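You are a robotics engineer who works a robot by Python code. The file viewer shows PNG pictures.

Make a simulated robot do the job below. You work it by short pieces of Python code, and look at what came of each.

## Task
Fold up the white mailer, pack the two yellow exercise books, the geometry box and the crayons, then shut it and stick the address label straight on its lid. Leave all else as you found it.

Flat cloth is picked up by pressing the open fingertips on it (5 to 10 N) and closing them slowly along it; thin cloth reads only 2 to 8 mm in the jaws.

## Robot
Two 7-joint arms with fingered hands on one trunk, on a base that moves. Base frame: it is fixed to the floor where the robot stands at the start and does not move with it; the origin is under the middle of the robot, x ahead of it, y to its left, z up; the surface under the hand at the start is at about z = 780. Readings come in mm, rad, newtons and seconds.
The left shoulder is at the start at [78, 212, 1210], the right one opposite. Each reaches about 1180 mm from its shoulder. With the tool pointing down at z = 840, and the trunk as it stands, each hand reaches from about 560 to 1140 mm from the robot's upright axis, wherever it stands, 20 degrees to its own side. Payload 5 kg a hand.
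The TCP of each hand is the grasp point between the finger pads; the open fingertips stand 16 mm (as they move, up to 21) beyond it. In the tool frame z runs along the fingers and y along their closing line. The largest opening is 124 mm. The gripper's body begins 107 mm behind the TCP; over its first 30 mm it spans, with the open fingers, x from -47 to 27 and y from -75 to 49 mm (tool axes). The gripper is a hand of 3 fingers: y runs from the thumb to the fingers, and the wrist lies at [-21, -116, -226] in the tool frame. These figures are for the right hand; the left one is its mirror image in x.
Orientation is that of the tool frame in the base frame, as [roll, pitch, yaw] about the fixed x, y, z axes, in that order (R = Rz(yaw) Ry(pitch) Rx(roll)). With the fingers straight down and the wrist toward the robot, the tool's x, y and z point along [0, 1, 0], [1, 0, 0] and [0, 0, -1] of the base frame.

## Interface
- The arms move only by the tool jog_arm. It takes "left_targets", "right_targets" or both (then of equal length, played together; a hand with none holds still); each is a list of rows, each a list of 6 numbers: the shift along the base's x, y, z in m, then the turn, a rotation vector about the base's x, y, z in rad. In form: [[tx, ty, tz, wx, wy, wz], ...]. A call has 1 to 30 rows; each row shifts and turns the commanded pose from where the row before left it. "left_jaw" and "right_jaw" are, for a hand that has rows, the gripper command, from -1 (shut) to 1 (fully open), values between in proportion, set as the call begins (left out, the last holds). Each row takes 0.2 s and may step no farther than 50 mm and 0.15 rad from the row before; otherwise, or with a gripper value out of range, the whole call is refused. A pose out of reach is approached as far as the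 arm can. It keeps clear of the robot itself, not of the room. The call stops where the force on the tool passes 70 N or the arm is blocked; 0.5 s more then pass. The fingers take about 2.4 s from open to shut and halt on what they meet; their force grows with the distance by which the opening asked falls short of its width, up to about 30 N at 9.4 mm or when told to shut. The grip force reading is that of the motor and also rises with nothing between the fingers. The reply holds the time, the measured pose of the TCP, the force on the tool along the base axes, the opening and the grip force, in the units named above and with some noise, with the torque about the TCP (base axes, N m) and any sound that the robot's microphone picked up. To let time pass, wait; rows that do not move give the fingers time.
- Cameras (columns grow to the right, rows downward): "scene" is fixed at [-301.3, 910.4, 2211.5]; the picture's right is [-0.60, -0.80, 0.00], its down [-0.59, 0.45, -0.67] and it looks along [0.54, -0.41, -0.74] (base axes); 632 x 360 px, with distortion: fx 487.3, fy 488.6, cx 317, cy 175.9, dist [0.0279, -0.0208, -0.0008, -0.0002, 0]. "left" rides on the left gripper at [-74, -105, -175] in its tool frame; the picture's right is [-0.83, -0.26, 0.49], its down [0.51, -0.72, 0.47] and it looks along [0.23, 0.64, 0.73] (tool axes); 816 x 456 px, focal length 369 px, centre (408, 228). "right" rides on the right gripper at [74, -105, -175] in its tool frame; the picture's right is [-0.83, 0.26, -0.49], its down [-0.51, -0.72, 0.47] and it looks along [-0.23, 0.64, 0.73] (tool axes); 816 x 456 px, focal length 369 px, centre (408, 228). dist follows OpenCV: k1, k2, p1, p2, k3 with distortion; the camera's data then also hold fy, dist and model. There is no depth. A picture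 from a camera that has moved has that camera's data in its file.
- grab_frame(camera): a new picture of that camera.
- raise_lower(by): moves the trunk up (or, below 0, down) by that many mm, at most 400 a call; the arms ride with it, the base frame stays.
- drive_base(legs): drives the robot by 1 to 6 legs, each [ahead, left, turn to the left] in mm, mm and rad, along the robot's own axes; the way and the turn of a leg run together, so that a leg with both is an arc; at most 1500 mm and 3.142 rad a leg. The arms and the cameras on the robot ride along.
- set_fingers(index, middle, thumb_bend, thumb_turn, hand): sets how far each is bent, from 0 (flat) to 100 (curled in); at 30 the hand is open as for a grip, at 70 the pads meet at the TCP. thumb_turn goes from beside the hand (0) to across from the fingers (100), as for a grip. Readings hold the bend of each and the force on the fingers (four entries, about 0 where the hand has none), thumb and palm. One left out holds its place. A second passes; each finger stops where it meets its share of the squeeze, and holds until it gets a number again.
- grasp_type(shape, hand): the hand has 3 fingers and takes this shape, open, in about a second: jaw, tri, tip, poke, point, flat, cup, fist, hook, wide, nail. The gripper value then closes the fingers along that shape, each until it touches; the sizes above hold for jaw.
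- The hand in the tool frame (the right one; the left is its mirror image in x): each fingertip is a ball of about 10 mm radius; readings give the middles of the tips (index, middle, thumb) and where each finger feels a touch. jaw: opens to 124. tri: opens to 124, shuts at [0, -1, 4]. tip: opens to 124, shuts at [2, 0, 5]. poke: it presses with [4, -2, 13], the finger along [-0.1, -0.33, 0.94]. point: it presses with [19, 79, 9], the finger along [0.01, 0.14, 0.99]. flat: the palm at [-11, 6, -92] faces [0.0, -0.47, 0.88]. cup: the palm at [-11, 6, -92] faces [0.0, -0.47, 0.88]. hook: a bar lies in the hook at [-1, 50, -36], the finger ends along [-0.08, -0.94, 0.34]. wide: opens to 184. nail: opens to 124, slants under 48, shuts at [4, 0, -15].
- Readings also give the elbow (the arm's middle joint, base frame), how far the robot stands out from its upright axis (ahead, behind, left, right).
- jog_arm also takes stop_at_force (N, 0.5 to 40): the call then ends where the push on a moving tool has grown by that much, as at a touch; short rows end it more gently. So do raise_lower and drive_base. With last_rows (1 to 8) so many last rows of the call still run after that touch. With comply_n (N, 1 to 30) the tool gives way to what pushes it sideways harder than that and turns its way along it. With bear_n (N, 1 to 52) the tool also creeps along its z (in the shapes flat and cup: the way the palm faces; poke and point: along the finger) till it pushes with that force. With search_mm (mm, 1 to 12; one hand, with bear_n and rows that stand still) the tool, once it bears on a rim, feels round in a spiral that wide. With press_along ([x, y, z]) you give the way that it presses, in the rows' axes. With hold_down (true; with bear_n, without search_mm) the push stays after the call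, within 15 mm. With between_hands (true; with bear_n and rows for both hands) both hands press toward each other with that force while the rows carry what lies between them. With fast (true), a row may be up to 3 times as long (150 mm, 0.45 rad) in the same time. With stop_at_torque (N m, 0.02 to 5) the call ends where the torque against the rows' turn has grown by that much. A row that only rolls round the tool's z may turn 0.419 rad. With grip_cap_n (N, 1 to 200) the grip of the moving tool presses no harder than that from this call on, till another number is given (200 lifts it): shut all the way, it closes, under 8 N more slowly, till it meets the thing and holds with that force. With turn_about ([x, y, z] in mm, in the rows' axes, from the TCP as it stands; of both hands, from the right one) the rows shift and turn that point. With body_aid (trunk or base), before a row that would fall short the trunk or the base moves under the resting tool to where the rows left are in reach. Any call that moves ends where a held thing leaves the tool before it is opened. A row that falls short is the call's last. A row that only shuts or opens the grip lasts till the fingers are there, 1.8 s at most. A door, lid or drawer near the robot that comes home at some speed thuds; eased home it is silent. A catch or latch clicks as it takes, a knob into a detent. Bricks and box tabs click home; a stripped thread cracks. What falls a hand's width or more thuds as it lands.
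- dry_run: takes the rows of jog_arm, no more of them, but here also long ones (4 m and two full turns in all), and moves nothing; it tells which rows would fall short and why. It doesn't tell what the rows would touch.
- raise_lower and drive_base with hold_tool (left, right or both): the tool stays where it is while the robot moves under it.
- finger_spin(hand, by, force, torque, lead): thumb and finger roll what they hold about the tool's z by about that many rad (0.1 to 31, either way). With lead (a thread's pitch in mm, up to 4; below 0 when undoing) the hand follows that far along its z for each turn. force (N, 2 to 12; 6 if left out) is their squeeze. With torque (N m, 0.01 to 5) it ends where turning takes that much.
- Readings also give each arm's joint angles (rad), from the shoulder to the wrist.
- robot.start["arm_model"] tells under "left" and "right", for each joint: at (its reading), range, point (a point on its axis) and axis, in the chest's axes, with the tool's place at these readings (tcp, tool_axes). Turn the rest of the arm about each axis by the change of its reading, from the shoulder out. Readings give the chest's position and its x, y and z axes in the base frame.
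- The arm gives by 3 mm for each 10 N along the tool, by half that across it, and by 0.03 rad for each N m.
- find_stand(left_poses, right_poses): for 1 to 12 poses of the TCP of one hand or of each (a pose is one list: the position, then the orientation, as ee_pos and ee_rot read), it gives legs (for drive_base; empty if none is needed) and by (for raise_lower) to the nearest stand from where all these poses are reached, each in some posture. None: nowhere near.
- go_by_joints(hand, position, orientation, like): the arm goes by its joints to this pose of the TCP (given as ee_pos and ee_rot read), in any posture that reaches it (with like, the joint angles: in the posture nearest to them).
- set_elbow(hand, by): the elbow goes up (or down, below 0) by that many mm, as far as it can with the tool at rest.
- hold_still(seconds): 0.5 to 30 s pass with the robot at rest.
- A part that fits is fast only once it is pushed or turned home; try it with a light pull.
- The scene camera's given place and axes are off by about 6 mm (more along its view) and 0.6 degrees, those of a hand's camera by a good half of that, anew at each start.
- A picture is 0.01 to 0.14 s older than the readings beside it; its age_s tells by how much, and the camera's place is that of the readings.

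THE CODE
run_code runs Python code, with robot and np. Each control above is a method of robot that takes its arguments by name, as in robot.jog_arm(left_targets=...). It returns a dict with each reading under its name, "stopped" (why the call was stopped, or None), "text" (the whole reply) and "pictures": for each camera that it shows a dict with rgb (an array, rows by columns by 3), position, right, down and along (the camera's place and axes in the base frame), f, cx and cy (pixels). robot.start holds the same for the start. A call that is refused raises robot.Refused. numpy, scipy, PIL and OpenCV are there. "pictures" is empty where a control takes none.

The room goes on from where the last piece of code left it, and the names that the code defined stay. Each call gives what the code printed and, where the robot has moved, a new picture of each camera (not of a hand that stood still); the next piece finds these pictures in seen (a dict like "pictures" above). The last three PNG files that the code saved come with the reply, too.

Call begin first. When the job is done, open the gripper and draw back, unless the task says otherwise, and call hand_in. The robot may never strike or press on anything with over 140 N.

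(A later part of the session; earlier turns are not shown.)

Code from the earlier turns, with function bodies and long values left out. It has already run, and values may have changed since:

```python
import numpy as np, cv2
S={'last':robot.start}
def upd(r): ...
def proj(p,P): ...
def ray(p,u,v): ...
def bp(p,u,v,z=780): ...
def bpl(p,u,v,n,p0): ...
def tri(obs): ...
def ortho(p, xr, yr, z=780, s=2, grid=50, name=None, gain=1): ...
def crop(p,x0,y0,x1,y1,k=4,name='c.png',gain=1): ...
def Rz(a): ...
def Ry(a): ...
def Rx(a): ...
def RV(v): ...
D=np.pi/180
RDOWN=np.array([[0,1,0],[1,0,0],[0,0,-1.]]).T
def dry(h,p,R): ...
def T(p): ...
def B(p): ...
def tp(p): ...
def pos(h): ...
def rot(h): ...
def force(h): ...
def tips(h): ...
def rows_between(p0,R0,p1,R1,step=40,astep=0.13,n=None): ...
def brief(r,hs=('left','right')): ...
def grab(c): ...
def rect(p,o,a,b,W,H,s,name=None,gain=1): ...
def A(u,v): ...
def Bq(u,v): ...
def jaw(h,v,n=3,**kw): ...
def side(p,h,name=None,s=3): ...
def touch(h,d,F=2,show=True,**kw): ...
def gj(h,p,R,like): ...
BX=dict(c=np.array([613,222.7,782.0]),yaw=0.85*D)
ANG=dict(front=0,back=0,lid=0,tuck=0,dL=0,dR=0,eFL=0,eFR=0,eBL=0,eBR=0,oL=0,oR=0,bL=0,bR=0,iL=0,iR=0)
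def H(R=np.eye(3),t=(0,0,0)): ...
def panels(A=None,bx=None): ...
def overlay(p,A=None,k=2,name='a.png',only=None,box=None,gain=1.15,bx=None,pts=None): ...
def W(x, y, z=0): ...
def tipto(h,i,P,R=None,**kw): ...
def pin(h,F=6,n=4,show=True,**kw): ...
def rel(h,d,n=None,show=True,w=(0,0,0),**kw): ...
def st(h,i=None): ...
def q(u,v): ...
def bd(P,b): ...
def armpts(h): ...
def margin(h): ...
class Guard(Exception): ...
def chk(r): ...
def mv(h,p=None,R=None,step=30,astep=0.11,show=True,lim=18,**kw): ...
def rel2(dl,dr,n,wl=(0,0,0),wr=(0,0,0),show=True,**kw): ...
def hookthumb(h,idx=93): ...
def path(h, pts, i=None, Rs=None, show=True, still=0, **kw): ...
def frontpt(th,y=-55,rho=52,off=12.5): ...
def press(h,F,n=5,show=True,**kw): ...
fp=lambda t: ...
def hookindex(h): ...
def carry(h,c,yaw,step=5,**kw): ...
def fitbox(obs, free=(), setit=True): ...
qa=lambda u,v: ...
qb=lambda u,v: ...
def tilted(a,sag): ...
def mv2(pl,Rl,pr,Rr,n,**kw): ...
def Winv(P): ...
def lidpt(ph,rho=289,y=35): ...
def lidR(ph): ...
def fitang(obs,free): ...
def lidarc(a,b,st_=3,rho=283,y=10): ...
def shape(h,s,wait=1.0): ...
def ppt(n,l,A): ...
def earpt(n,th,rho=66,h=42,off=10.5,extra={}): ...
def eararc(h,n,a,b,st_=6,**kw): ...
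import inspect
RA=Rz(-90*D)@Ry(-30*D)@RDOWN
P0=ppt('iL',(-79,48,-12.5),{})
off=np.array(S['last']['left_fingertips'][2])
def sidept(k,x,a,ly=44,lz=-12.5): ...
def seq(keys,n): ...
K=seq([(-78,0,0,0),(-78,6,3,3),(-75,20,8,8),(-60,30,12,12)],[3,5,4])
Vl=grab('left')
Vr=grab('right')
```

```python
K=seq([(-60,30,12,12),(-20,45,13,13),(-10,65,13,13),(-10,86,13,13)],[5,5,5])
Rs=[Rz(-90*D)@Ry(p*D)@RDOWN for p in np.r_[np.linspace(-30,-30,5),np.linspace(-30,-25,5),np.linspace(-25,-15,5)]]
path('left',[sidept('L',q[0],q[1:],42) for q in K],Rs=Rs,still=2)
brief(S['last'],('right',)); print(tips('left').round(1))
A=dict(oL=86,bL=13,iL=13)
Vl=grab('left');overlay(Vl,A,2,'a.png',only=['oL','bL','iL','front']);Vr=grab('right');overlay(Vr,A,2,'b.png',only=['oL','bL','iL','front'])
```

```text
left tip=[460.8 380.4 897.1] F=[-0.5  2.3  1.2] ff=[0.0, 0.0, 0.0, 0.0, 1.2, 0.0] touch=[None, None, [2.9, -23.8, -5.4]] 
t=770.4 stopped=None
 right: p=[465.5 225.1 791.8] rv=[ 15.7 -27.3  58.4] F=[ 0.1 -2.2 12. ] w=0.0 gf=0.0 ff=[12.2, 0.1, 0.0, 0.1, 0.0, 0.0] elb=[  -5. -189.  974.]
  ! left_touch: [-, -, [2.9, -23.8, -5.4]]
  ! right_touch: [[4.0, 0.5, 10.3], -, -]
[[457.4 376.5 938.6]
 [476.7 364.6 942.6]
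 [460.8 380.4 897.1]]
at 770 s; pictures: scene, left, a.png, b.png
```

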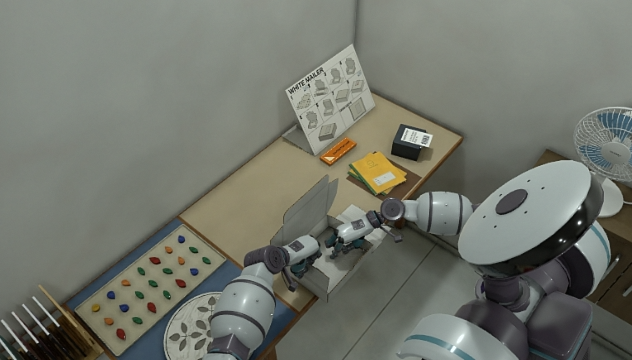

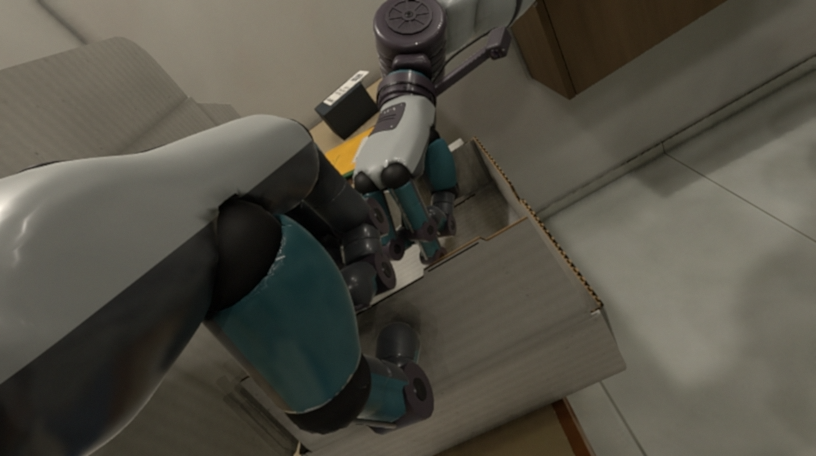

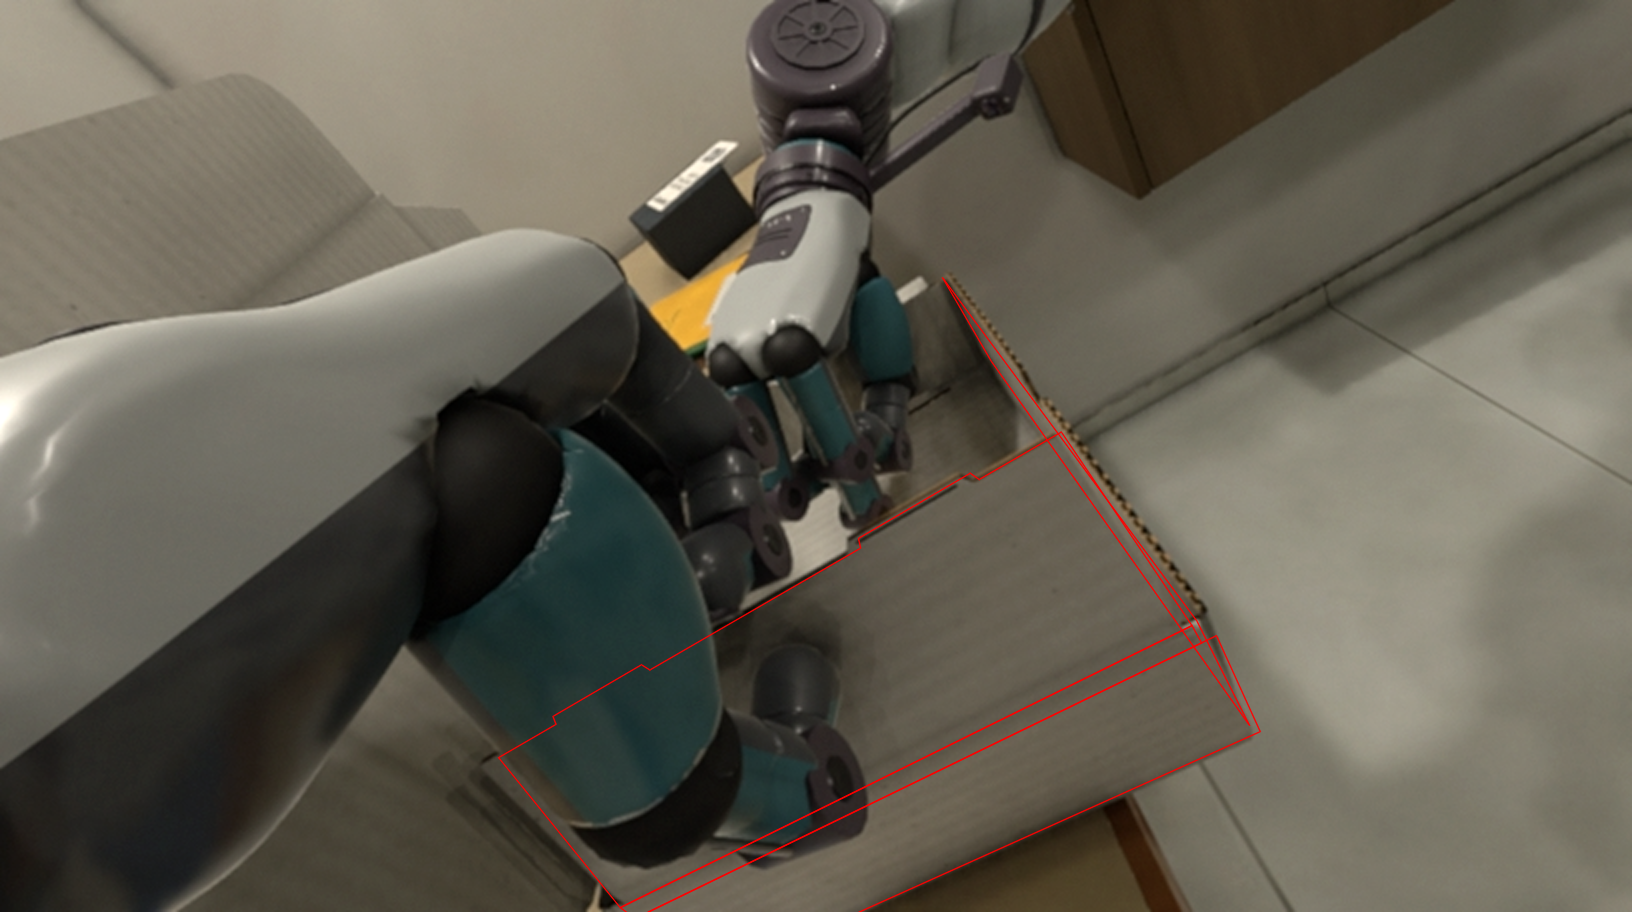

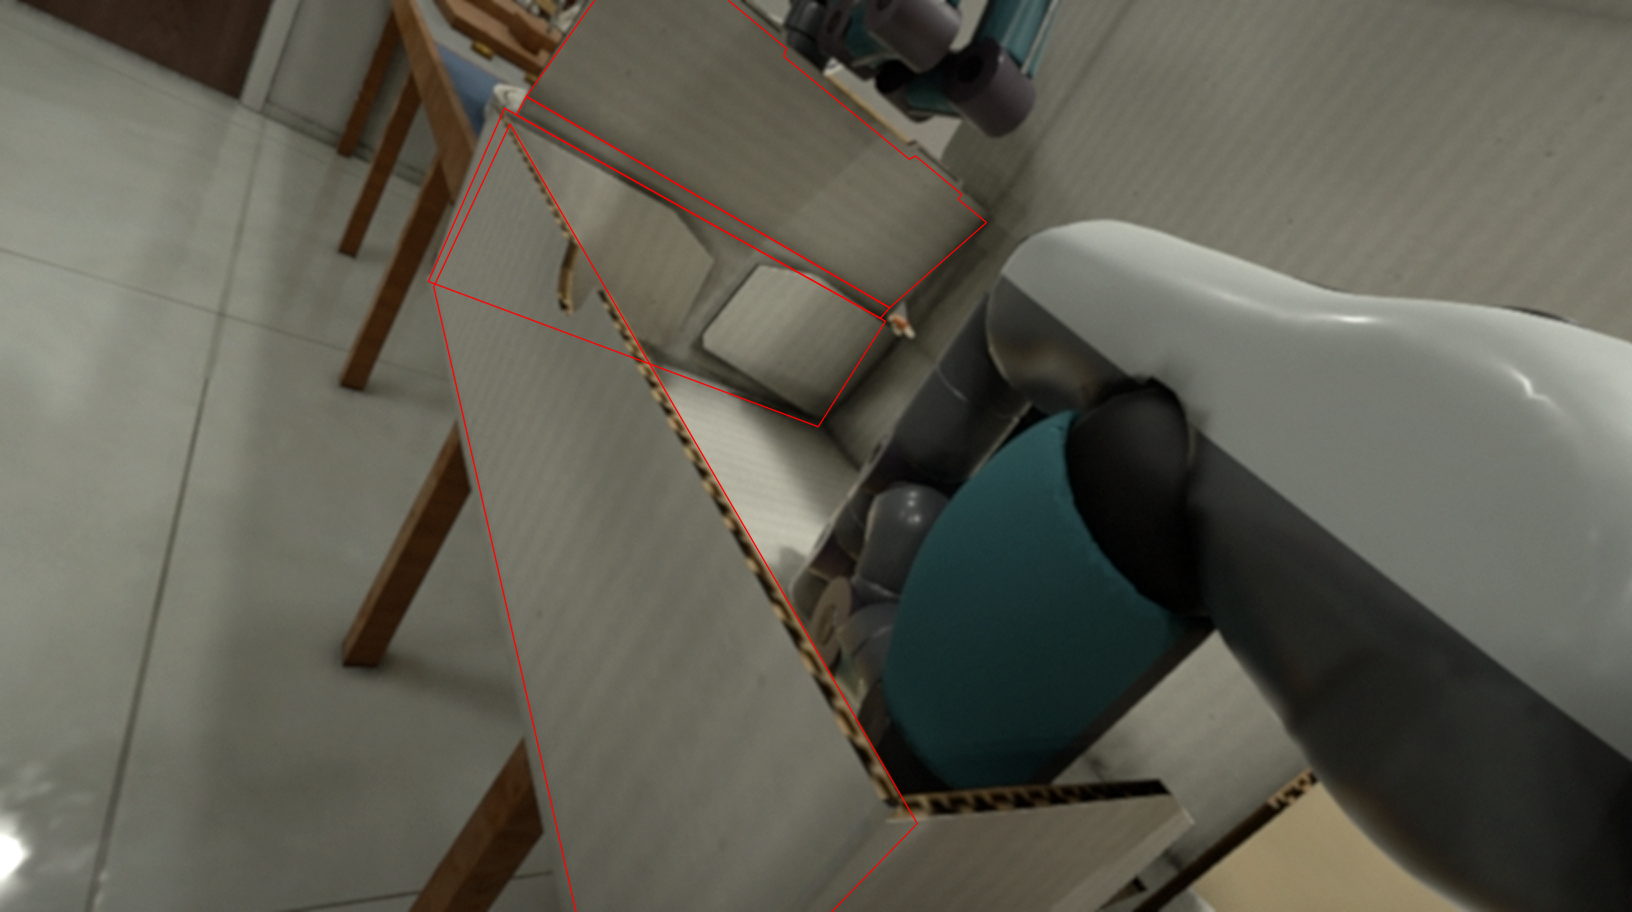

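```python
K=seq([(-10,86,13,13),(-10,90,20,18),(-10,90,45,22),(-10,90,68,22)],[2,6,6])
Rs=[Rz(-90*D)@Ry(p*D)@RDOWN for p in np.linspace(-15,5,len(K))]
path('left',[sidept('L',q[0],q[1:],42) for q in K[:8]],Rs=Rs[:8],still=0)
brief(S['last'],('right',))
path('left',[sidept('L',q[0],q[1:],42) for q in K[8:]],Rs=Rs[8:],still=2)
brief(S['last'],('right',)); print(tips('left').round(1))
A=dict(oL=90,bL=68,iL=22)
Vl=grab('left');overlay(Vl,A,2,'a.png',only=['oL','bL','iL','front']);Vr=grab('right');overlay(Vr,A,2,'b.png',only=['oL','bL','iL','front'])
```

```text
left tip=[460.4 340.3 878.5] F=[0.1 2.4 2. ] ff=[0.0, 0.0, 0.1, 0.0, 2.6, 0.0] touch=[None, None, [2.3, -23.4, -4.8]] 
t=772.4 stopped=None
 right: p=[465.5 225.  791.8] rv=[ 15.7 -27.3  58.4] F=[-0.7 -0.9 12.9] w=0.0 gf=0.1 ff=[12.1, 0.0, 0.0, 0.0, 0.1, 0.0] elb=[  -7. -191.  973.]
  ! left_touch: [-, -, [2.3, -23.4, -4.8]]
  ! right_touch: [[4.3, -0.2, 10.7], -, -]
left tip=[460.6 330.2 863.3] F=[1.2 0.7 1.7] ff=[0.0, 0.0, 0.1, 0.1, 2.0, 0.0] touch=[None, None, [3.0, -22.3, -6.2]] 
t=774.2 stopped=None
 right: p=[465.5 225.1 791.7] rv=[ 15.7 -27.3  58.4] F=[-1.8 -0.8 13.3] w=0.0 gf=0.2 ff=[12.3, 0.0, 0.0, 0.1, 0.1, 0.0] elb=[  -4. -188.  975.]
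  ! left_touch: [-, -, [3.0, -22.3, -6.2]]
  ! right_touch: [[4.2, 0.2, 11.2], -, -]
[[456.8 313.7 899.7]
 [476.  301.  899.4]
 [460.6 330.2 863.3]]
at 774 s; pictures: scene, left, a.png, b.png
```

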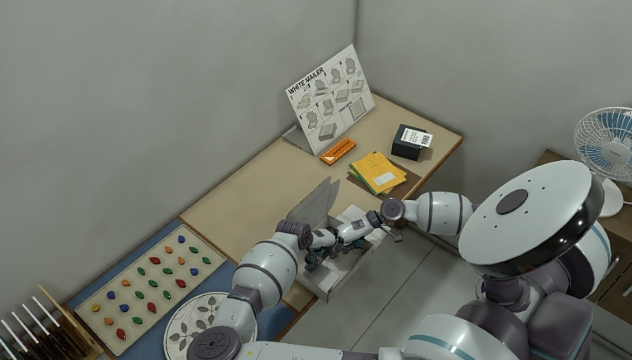

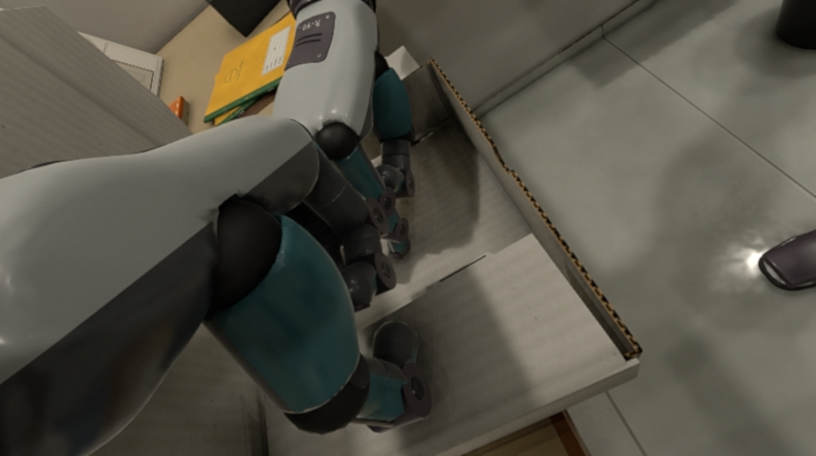

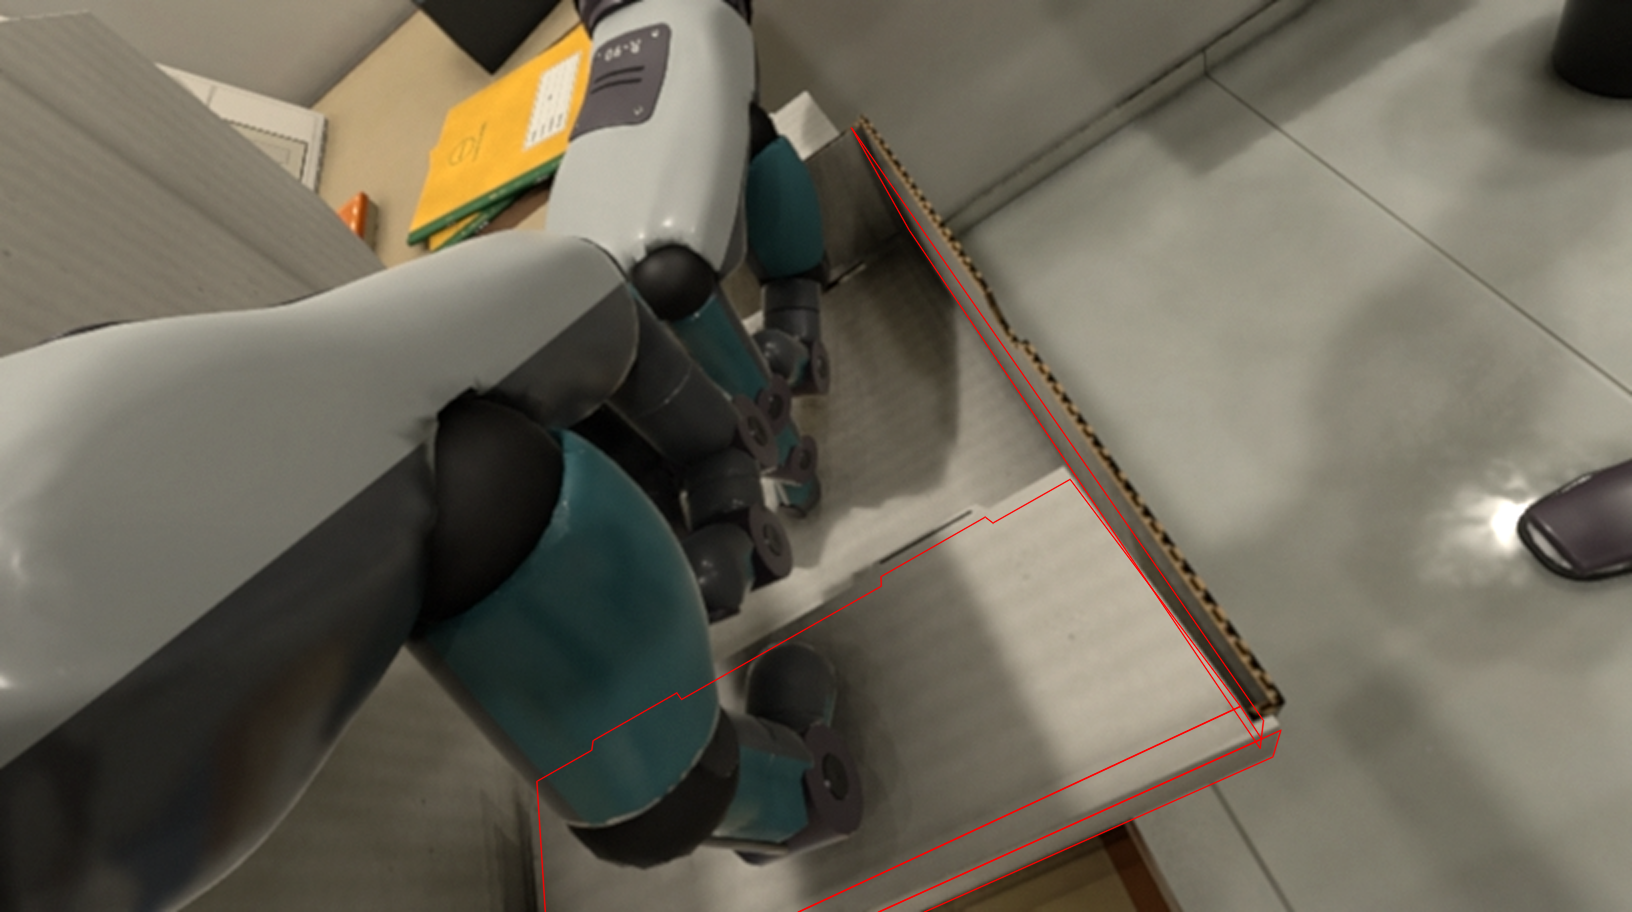

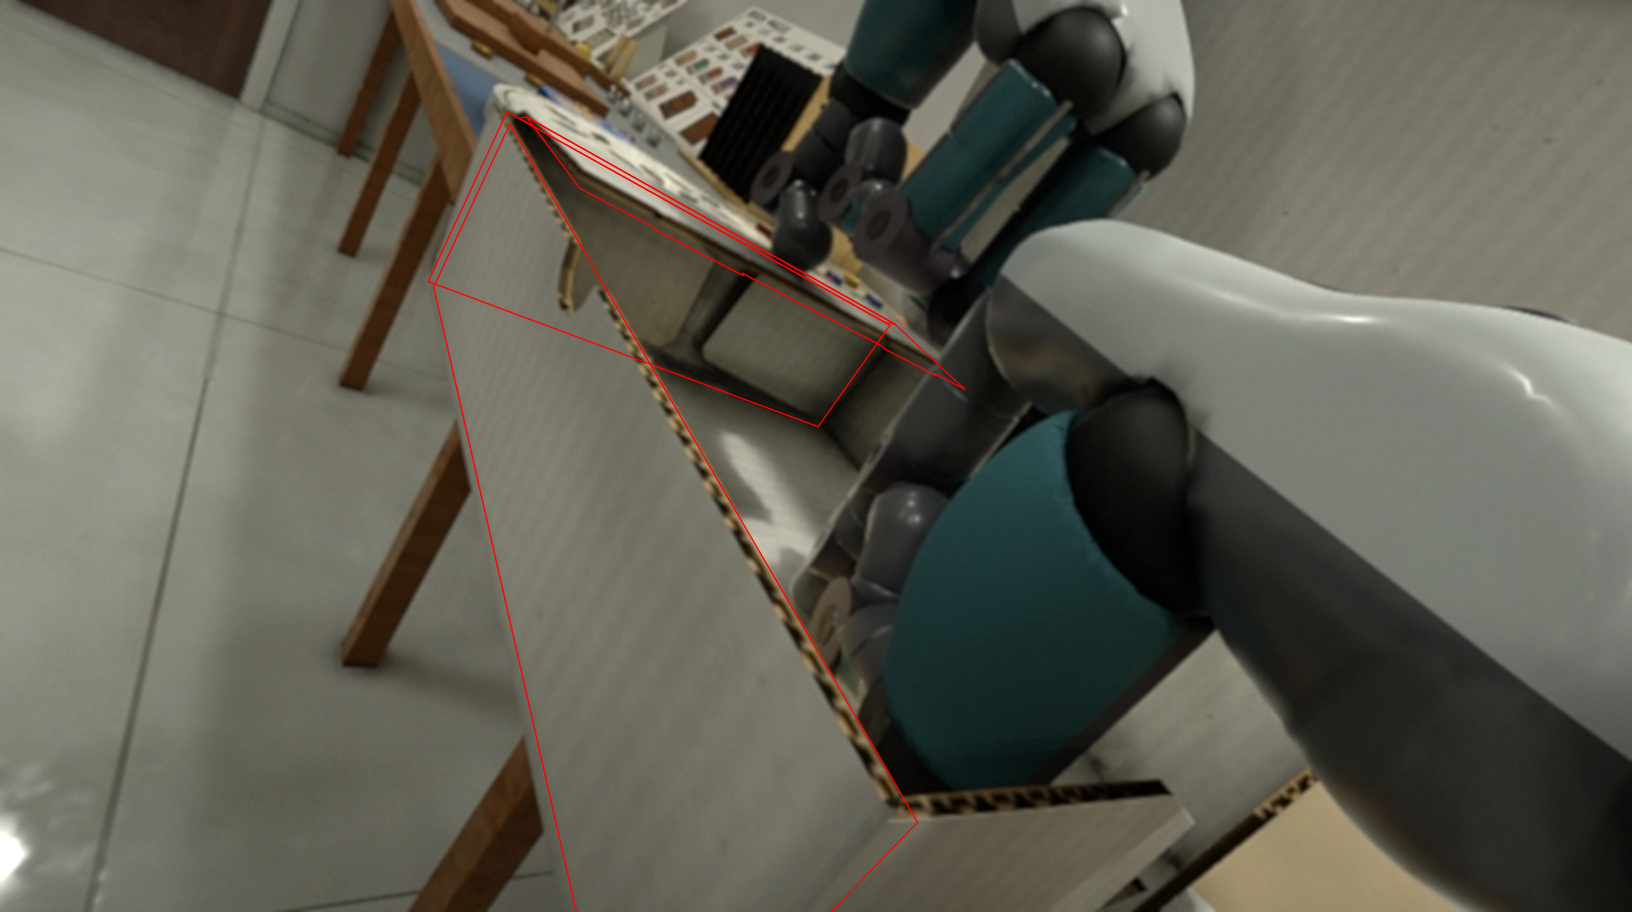

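```python
K=seq([(-10,90,68,22),(-10,90,85,32)],[6])
Rs=[Rz(-90*D)@Ry(p*D)@RDOWN for p in np.linspace(3,-2,len(K))]
path('left',[sidept('L',q[0],q[1:],42) for q in K],Rs=Rs,still=3)
brief(S['last'],('right',)); print(tips('left').round(1))
A=dict(oL=90,bL=85,iL=30)
Vl=grab('left');overlay(Vl,A,2,'a.png',only=['oL','bL','iL','front']);Vr=grab('right');overlay(Vr,A,2,'b.png',only=['oL','bL','iL','front'])
```

```text
left tip=[461.8 328.5 842.1] F=[-1.1 -2.3  9. ] ff=[0.1, 0.0, 0.1, 0.0, 9.4, 0.0] touch=[None, None, [-0.5, -60.3, -14.2]] 
t=776.1 stopped=None
 right: p=[465.3 225.1 791.7] rv=[ 15.8 -27.4  58.4] F=[ 0.  -0.8 12.6] w=0.0 gf=0.1 ff=[12.0, 0.0, 0.0, 0.0, 0.1, 0.1] elb=[  -4. -188.  975.]
  ! left_touch: [-, -, [-0.5, -60.3, -14.2]]
  ! right_touch: [[3.7, 0.9, 11.9], -, -]
[[457.6 315.4 880.8]
 [476.8 302.9 881.9]
 [461.8 328.5 842.1]]
at 776 s; pictures: scene, left, a.png, b.png
```

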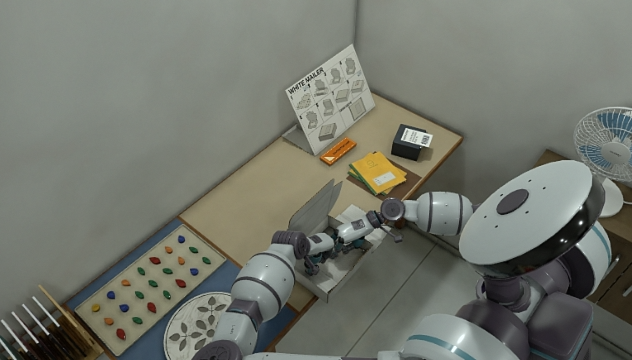

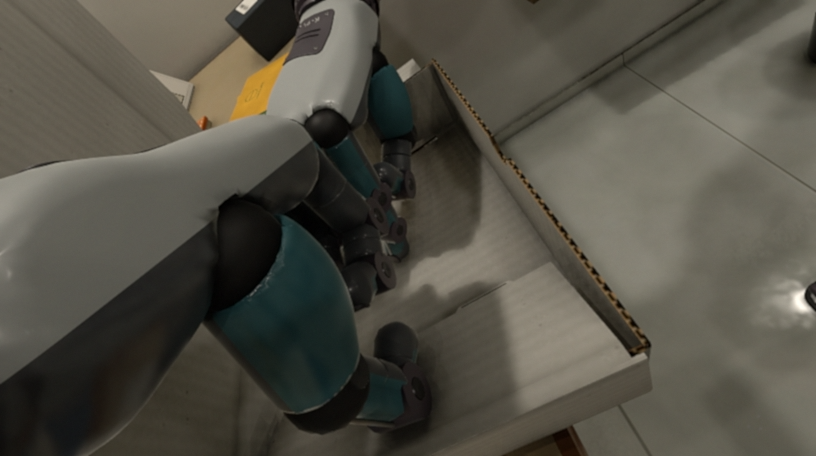

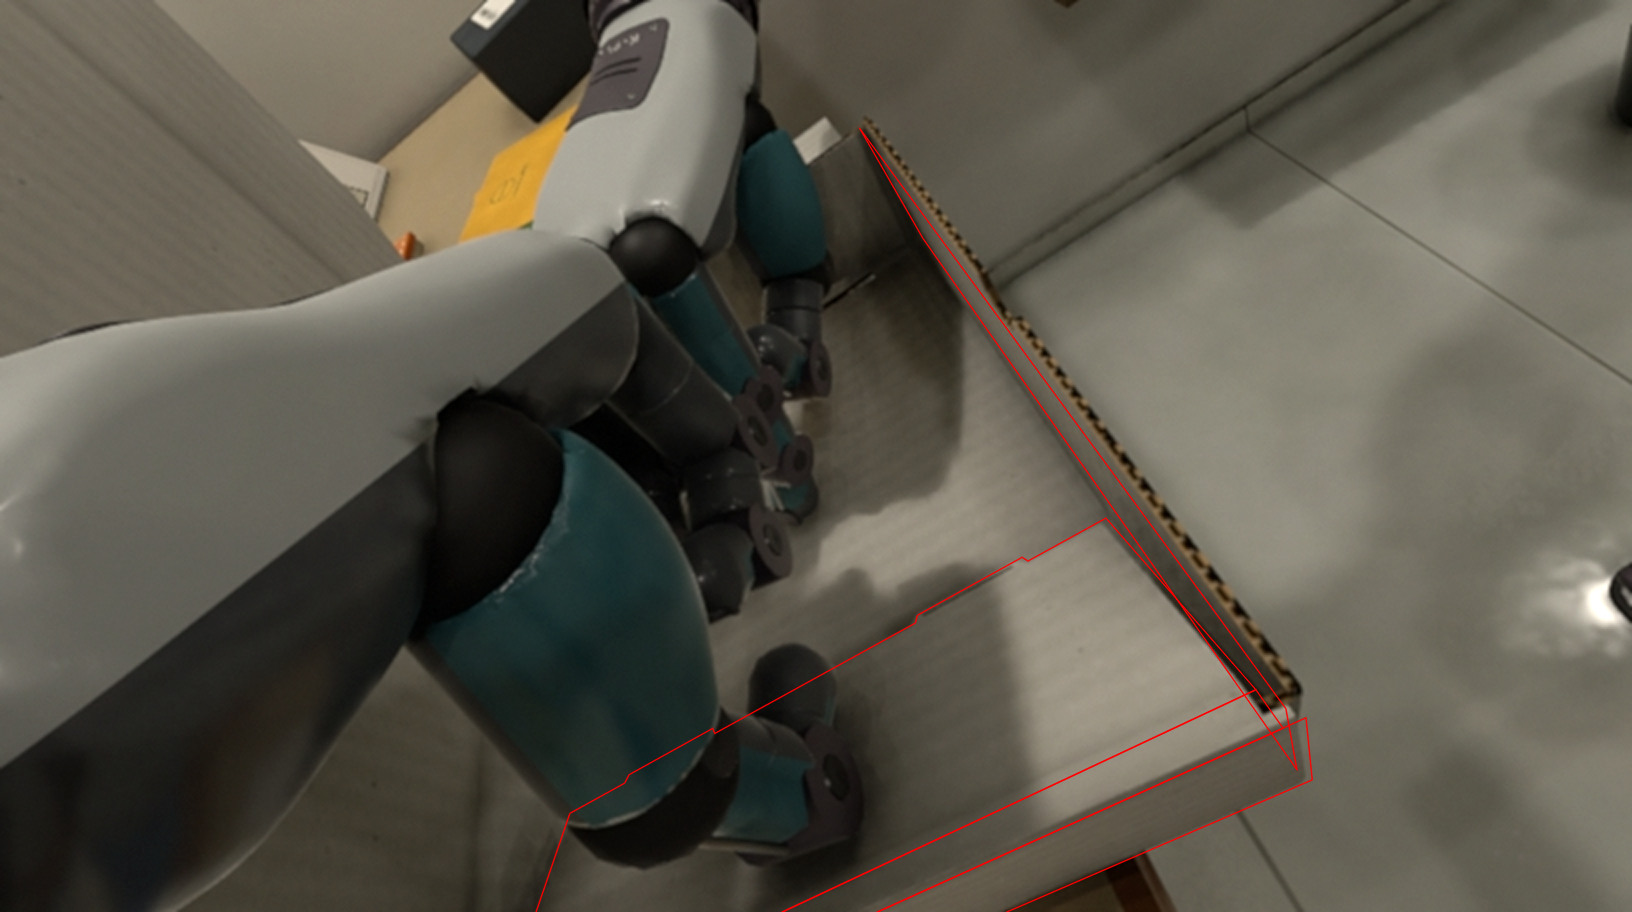

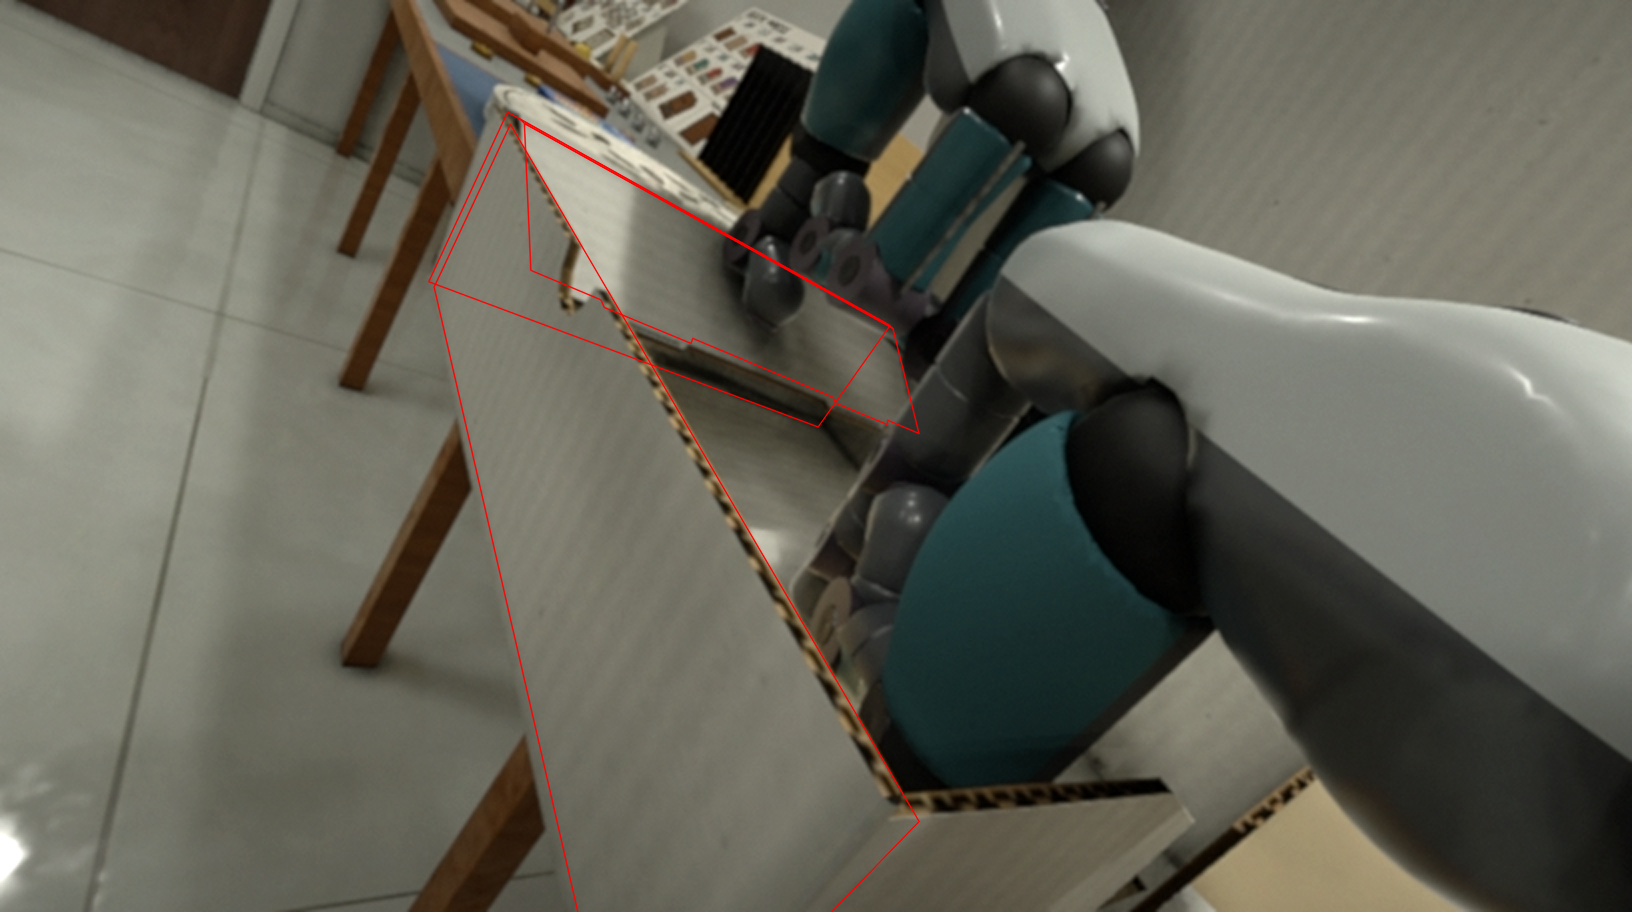

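```python
K=seq([(-10,90,85,32),(-10,90,65,10),(-10,85,50,3),(-10,65,45,0),(-10,50,35,0)],[4,3,4,4])
Rs=[Rz(-90*D)@Ry(p*D)@RDOWN for p in np.linspace(-2,-20,len(K))]
for j in range(0,len(K),3):
    path('left',[sidept('L',q[0],q[1:],42,-14) for q in K[j:j+3]],Rs=Rs[j:j+3]); print(K[min(j+2,len(K)-1)].round())
rel('left',(0,25,25))
Vl=grab('left');Vr=grab('right');A=dict(oL=60,bL=55,iL=0)
overlay(Vl,A,2,'a.png',only=['oL','bL','iL','front']);overlay(Vr,A,2,'b.png',only=['oL','bL','iL','front'])
```

```text
left tip=[460.1 334.  861.8] F=[1.  0.5 0.8] ff=[0.0, 0.0, 0.0, 0.0, 1.0, 0.0] touch=[None, None, [-2.9, -29.8, -6.0]] 
[-10.  90.  70.  16.]
left tip=[460.1 350.5 885.4] F=[ 0.1 -0.3  0. ] ff=[0.1, 0.0, 0.0, 0.1, 0.2, 0.0] touch=None 
[-10.  87.  55.   5.]
left tip=[458.8 379.3 892.5] F=[ 0.6 -0.8  0.2] ff=[0.0, 0.0, 0.0, 0.0, 0.0, 0.1] touch=None 
[-10.  75.  48.   2.]
left tip=[458.7 415.2 888.6] F=[ 0.2 -0.2  0.6] ff=[0.0, 0.0, 0.1, 0.0, 0.0, 0.0] touch=None 
[-10.  61.  42.   0.]
left tip=[458.9 437.3 879.7] F=[0.9 0.2 0. ] ff=[0.0, 0.1, 0.0, 0.0, 0.1, 0.1] touch=None 
[-10.  50.  35.   0.]
left tip=[458.3 462.2 904.1] F=[ 0.6 -0.7 -0.5] ff=[0.1, 0.0, 0.0, 0.1, 0.0, 0.0] touch=None
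at 783 s; pictures: scene, left, a.png, b.png
```

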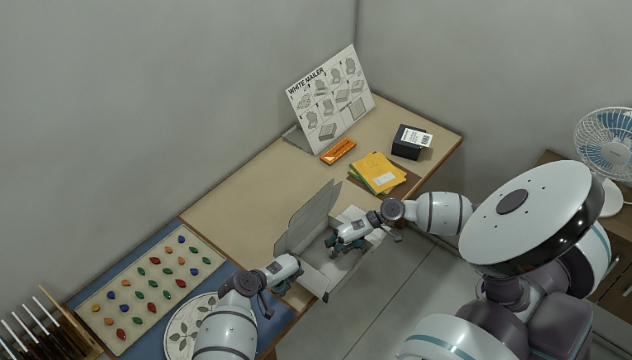

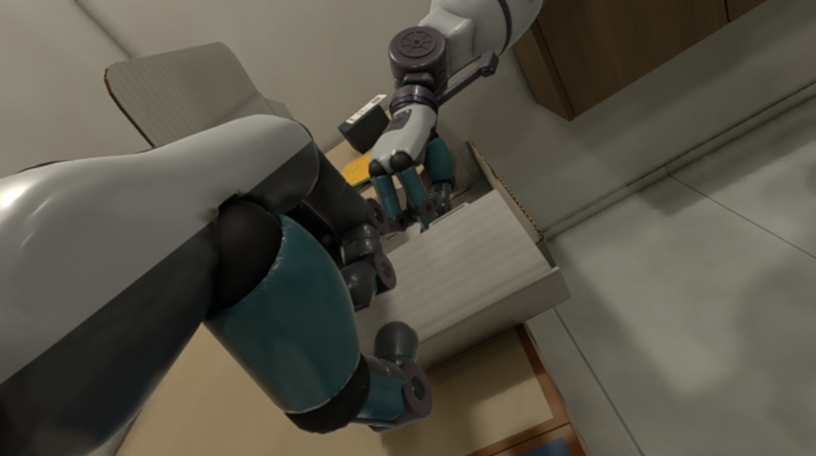

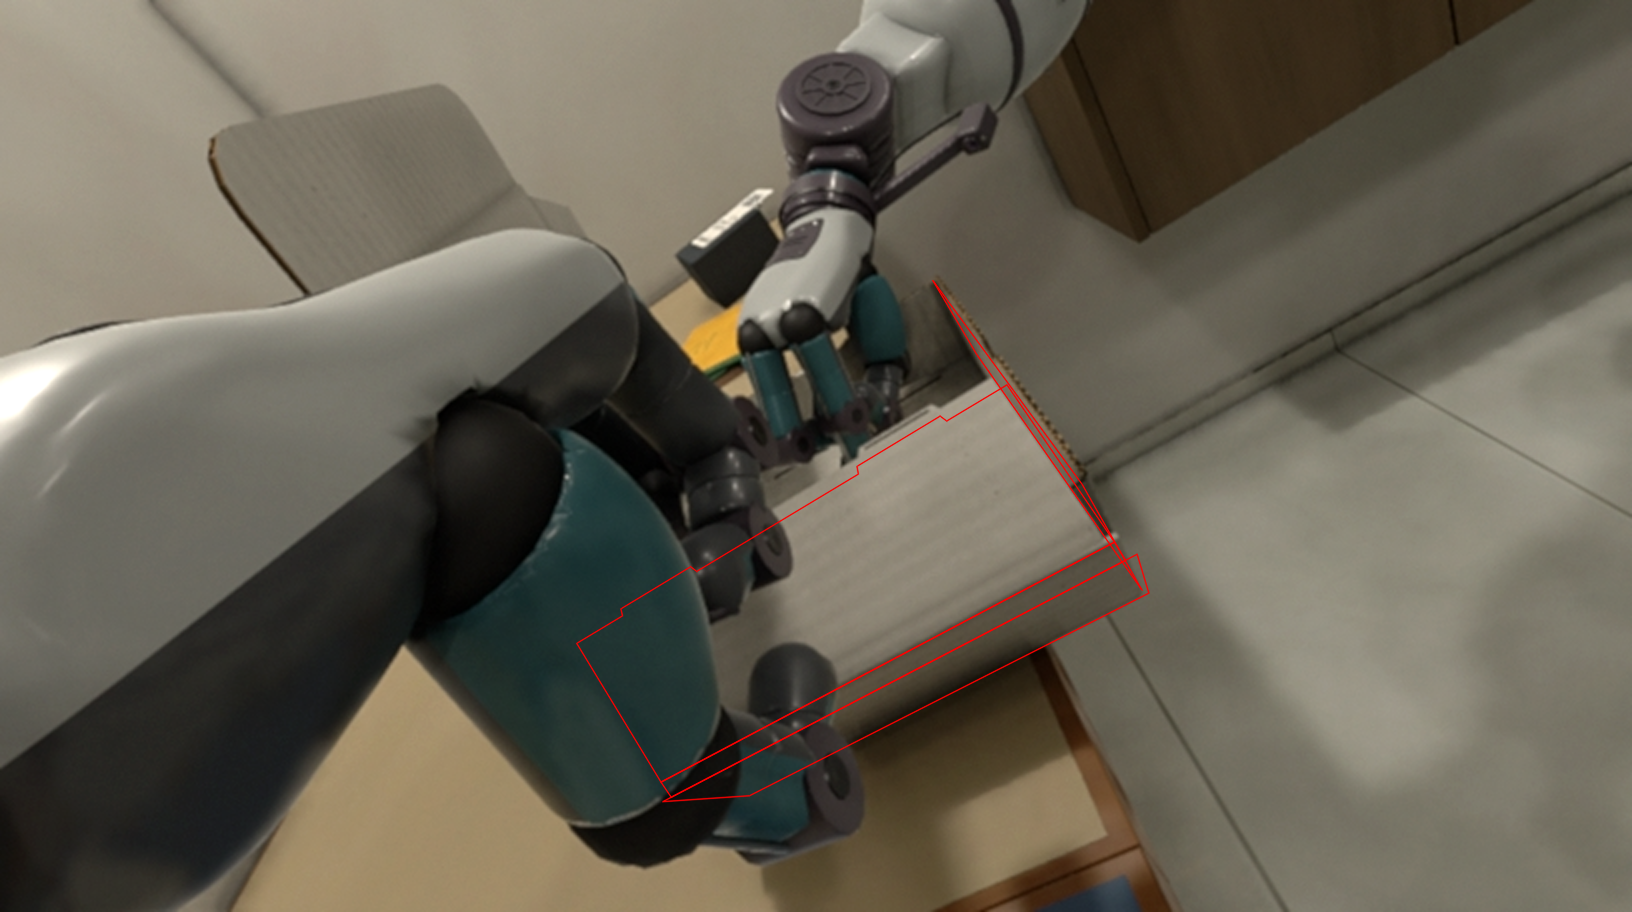

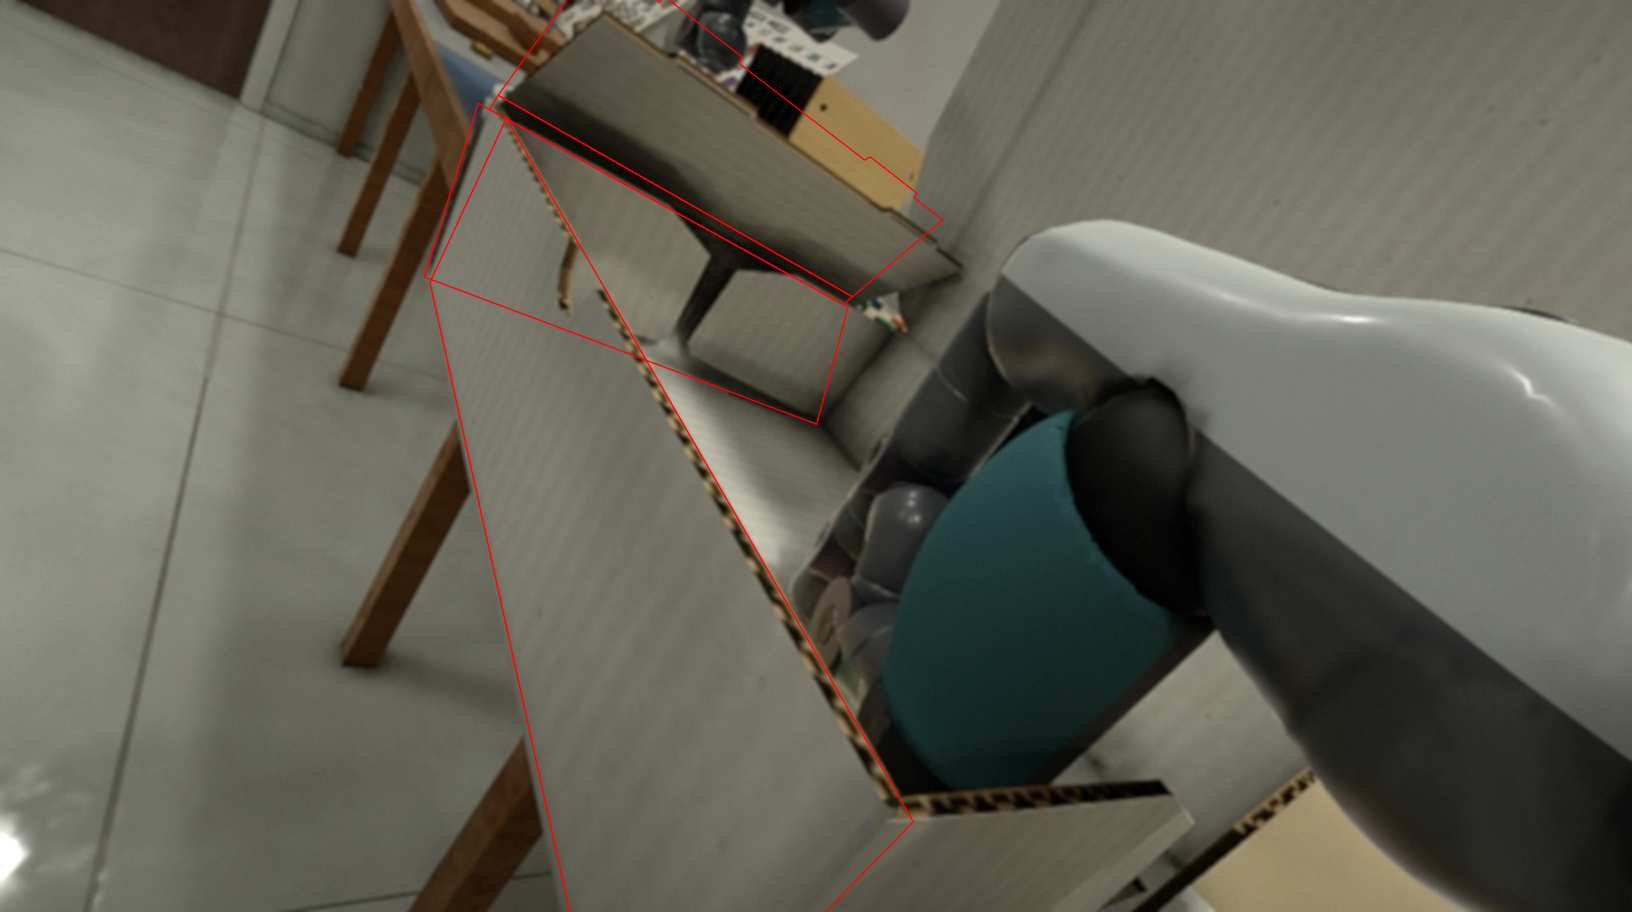

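```python
ANG.update(oL=62,bL=55,iL=15)
fitang([(Vl,990,379,2,'iL',(-90,61.5)),(Vr,606,12,2,'iL',(-90,61.5)),(Vr,961,268,2,'iL',(90,61.5)),(Vr,483,104,2,'oL',(-97,64.5)),(Vl,1120,536,2,'oL',(-97,64.5))],('oL','bL'))
rel('left',(0,25,30),n=3)
shape('left','jaw'); 
for v in (0.0,-0.3,-0.6,-0.1):
    r=jaw('left',v); r=upd(robot.hold_still(seconds=0.5)); print(v,r['left_fingertips'],r['left_grip_width'],r['left_bend'])
brief(r)
```

```text
{'oL': np.float64(67.2), 'bL': np.float64(56.9)} res [ 3.4 -1.5 -1.5 -0.2  0.1 -0.2  1.  -2.6  1.3 -1.5]
left tip=[459.1 487.9 933.3] F=[-0.1 -0.5  0.2] ff=[0.0, 0.1, 0.0, 0.0, 0.0, 0.1] touch=None 
jaw [[-8.0, 68.8, 4.9], [15.8, 70.9, 5.1], [-1.1, -72.6, 2.7]] [31.0, 30.0, 34.0, 97.0] 117.0
0.0 [[-7.7, 40.1, 4.6], [15.4, 40.3, 5.2], [0.3, -42.3, 3.0]] 61.9 [50.0, 50.0, 50.0, 100.0]
-0.3 [[-8.3, 31.0, 5.1], [15.9, 31.6, 4.3], [0.0, -31.9, 3.3]] 43.8 [56.0, 56.0, 56.0, 100.0]
-0.6 [[-10.1, 21.4, 4.8], [14.8, 22.6, 5.5], [-0.2, -22.9, 3.0]] 24.9 [62.0, 62.0, 62.0, 100.0]
-0.1 [[-9.0, 37.1, 4.1], [15.5, 38.4, 5.0], [-0.4, -38.5, 3.3]] 53.7 [52.0, 52.0, 55.0, 100.0]
t=796.3 stopped=None
 left: p=[461.6 453.8 928.9] rv=[-16.2 -15.7 -88.9] F=[ 0.4 -0.3 -0.6] w=53.7 gf=0.1 ff=[0.0, 0.0, 0.0, 0.0, 0.0, 0.0] elb=[ 178.  951. 1169.]
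 right: p=[466.9 225.9 791.8] rv=[ 15.8 -27.4  58.4] F=[-0.4 -0.5 12.4] w=0.0 gf=0.1 ff=[12.4, 0.0, 0.0, 0.1, 0.0, 0.0] elb=[  -5. -187.  975.]
  ! right_touch: [[3.7, -0.1, 9.9], -, -]
at 796 s; pictures: scene, left
```

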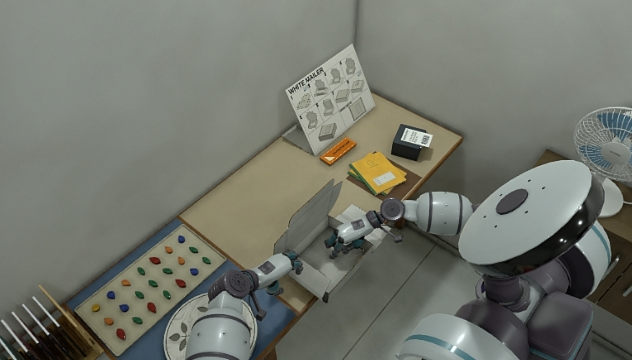

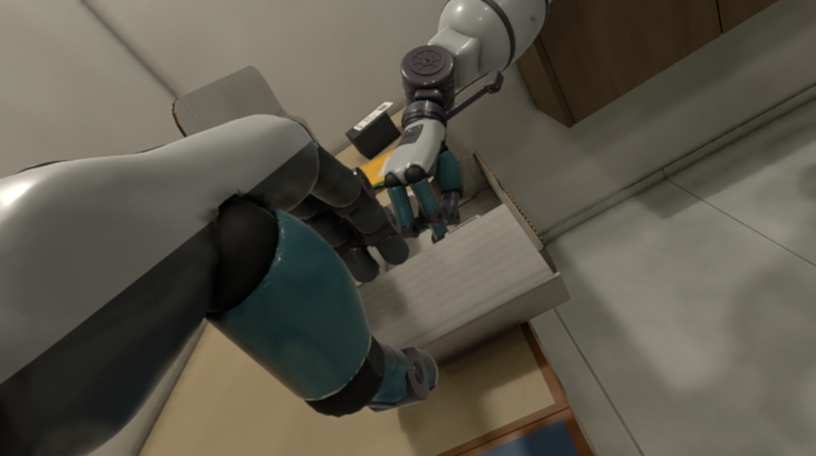

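```python
def jawpose(k,x,f,pitch,d):
    # finger centre f=(y,z) in the blank (left-side signs), tip distance d
    s=1 if k=='L' else -1
    R=Rz(-s*90*D+BX['yaw'])@Ry(pitch*D)@RDOWN
    return W(x,s*f[0],f[1])-R@np.array([0,d/2-0.7,4.5]),R
def fyz(a,ly=42):
    q=Winv(sidept('L',0,a,ly)); return q[1:3]
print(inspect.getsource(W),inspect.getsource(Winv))
for a in [(67,57,15),(80,60,18),(90,70,22),(90,85,35),(90,90,55),(90,90,75),(90,90,90)]: print(a,fyz(a).round(1))
p,R=jawpose('L',-3,fyz((67,57,15))+[14,16],-35,76); mv('left',p,R,step=15)
print([Winv(t).round() for t in tips('left')])
for a,pt in [((67,57,15),-35),((80,60,18),-35),((90,66,22),-32)]:
    p,R=jawpose('L',-3,fyz(a),pt,76); mv('left',p,R,step=7,astep=0.04,show=False); st('left',0); print([Winv(t).round() for t in tips('left')])
Vl=grab('left');Vr=grab('right');A=dict(oL=90,bL=66,iL=22)
overlay(Vr,A,2,'b.png',only=['oL','bL','iL','front'])
```

```text
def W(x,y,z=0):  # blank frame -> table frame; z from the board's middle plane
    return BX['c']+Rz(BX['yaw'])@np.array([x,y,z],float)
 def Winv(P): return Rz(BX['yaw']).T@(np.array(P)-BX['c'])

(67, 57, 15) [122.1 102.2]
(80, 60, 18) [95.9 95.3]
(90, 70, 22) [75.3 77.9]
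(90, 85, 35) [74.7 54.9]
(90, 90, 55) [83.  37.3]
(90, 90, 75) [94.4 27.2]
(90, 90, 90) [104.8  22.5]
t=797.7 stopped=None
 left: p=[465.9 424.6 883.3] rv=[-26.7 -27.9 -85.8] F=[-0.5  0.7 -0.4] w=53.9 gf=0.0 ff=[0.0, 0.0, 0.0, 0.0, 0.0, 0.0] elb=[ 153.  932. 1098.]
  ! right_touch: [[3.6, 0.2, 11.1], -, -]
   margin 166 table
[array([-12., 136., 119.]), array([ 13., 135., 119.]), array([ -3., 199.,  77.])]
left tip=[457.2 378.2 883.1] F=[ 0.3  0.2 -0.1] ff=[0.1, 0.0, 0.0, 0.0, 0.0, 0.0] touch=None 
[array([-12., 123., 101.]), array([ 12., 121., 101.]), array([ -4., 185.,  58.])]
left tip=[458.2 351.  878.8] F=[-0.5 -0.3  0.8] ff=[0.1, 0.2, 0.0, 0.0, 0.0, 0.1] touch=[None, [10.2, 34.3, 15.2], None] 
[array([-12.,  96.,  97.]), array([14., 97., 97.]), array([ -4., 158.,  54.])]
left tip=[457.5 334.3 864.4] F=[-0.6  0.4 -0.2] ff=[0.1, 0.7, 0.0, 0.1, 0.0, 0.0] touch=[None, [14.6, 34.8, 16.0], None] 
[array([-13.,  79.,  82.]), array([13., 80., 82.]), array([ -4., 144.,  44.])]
at 802 s; pictures: scene, left, b.png
```

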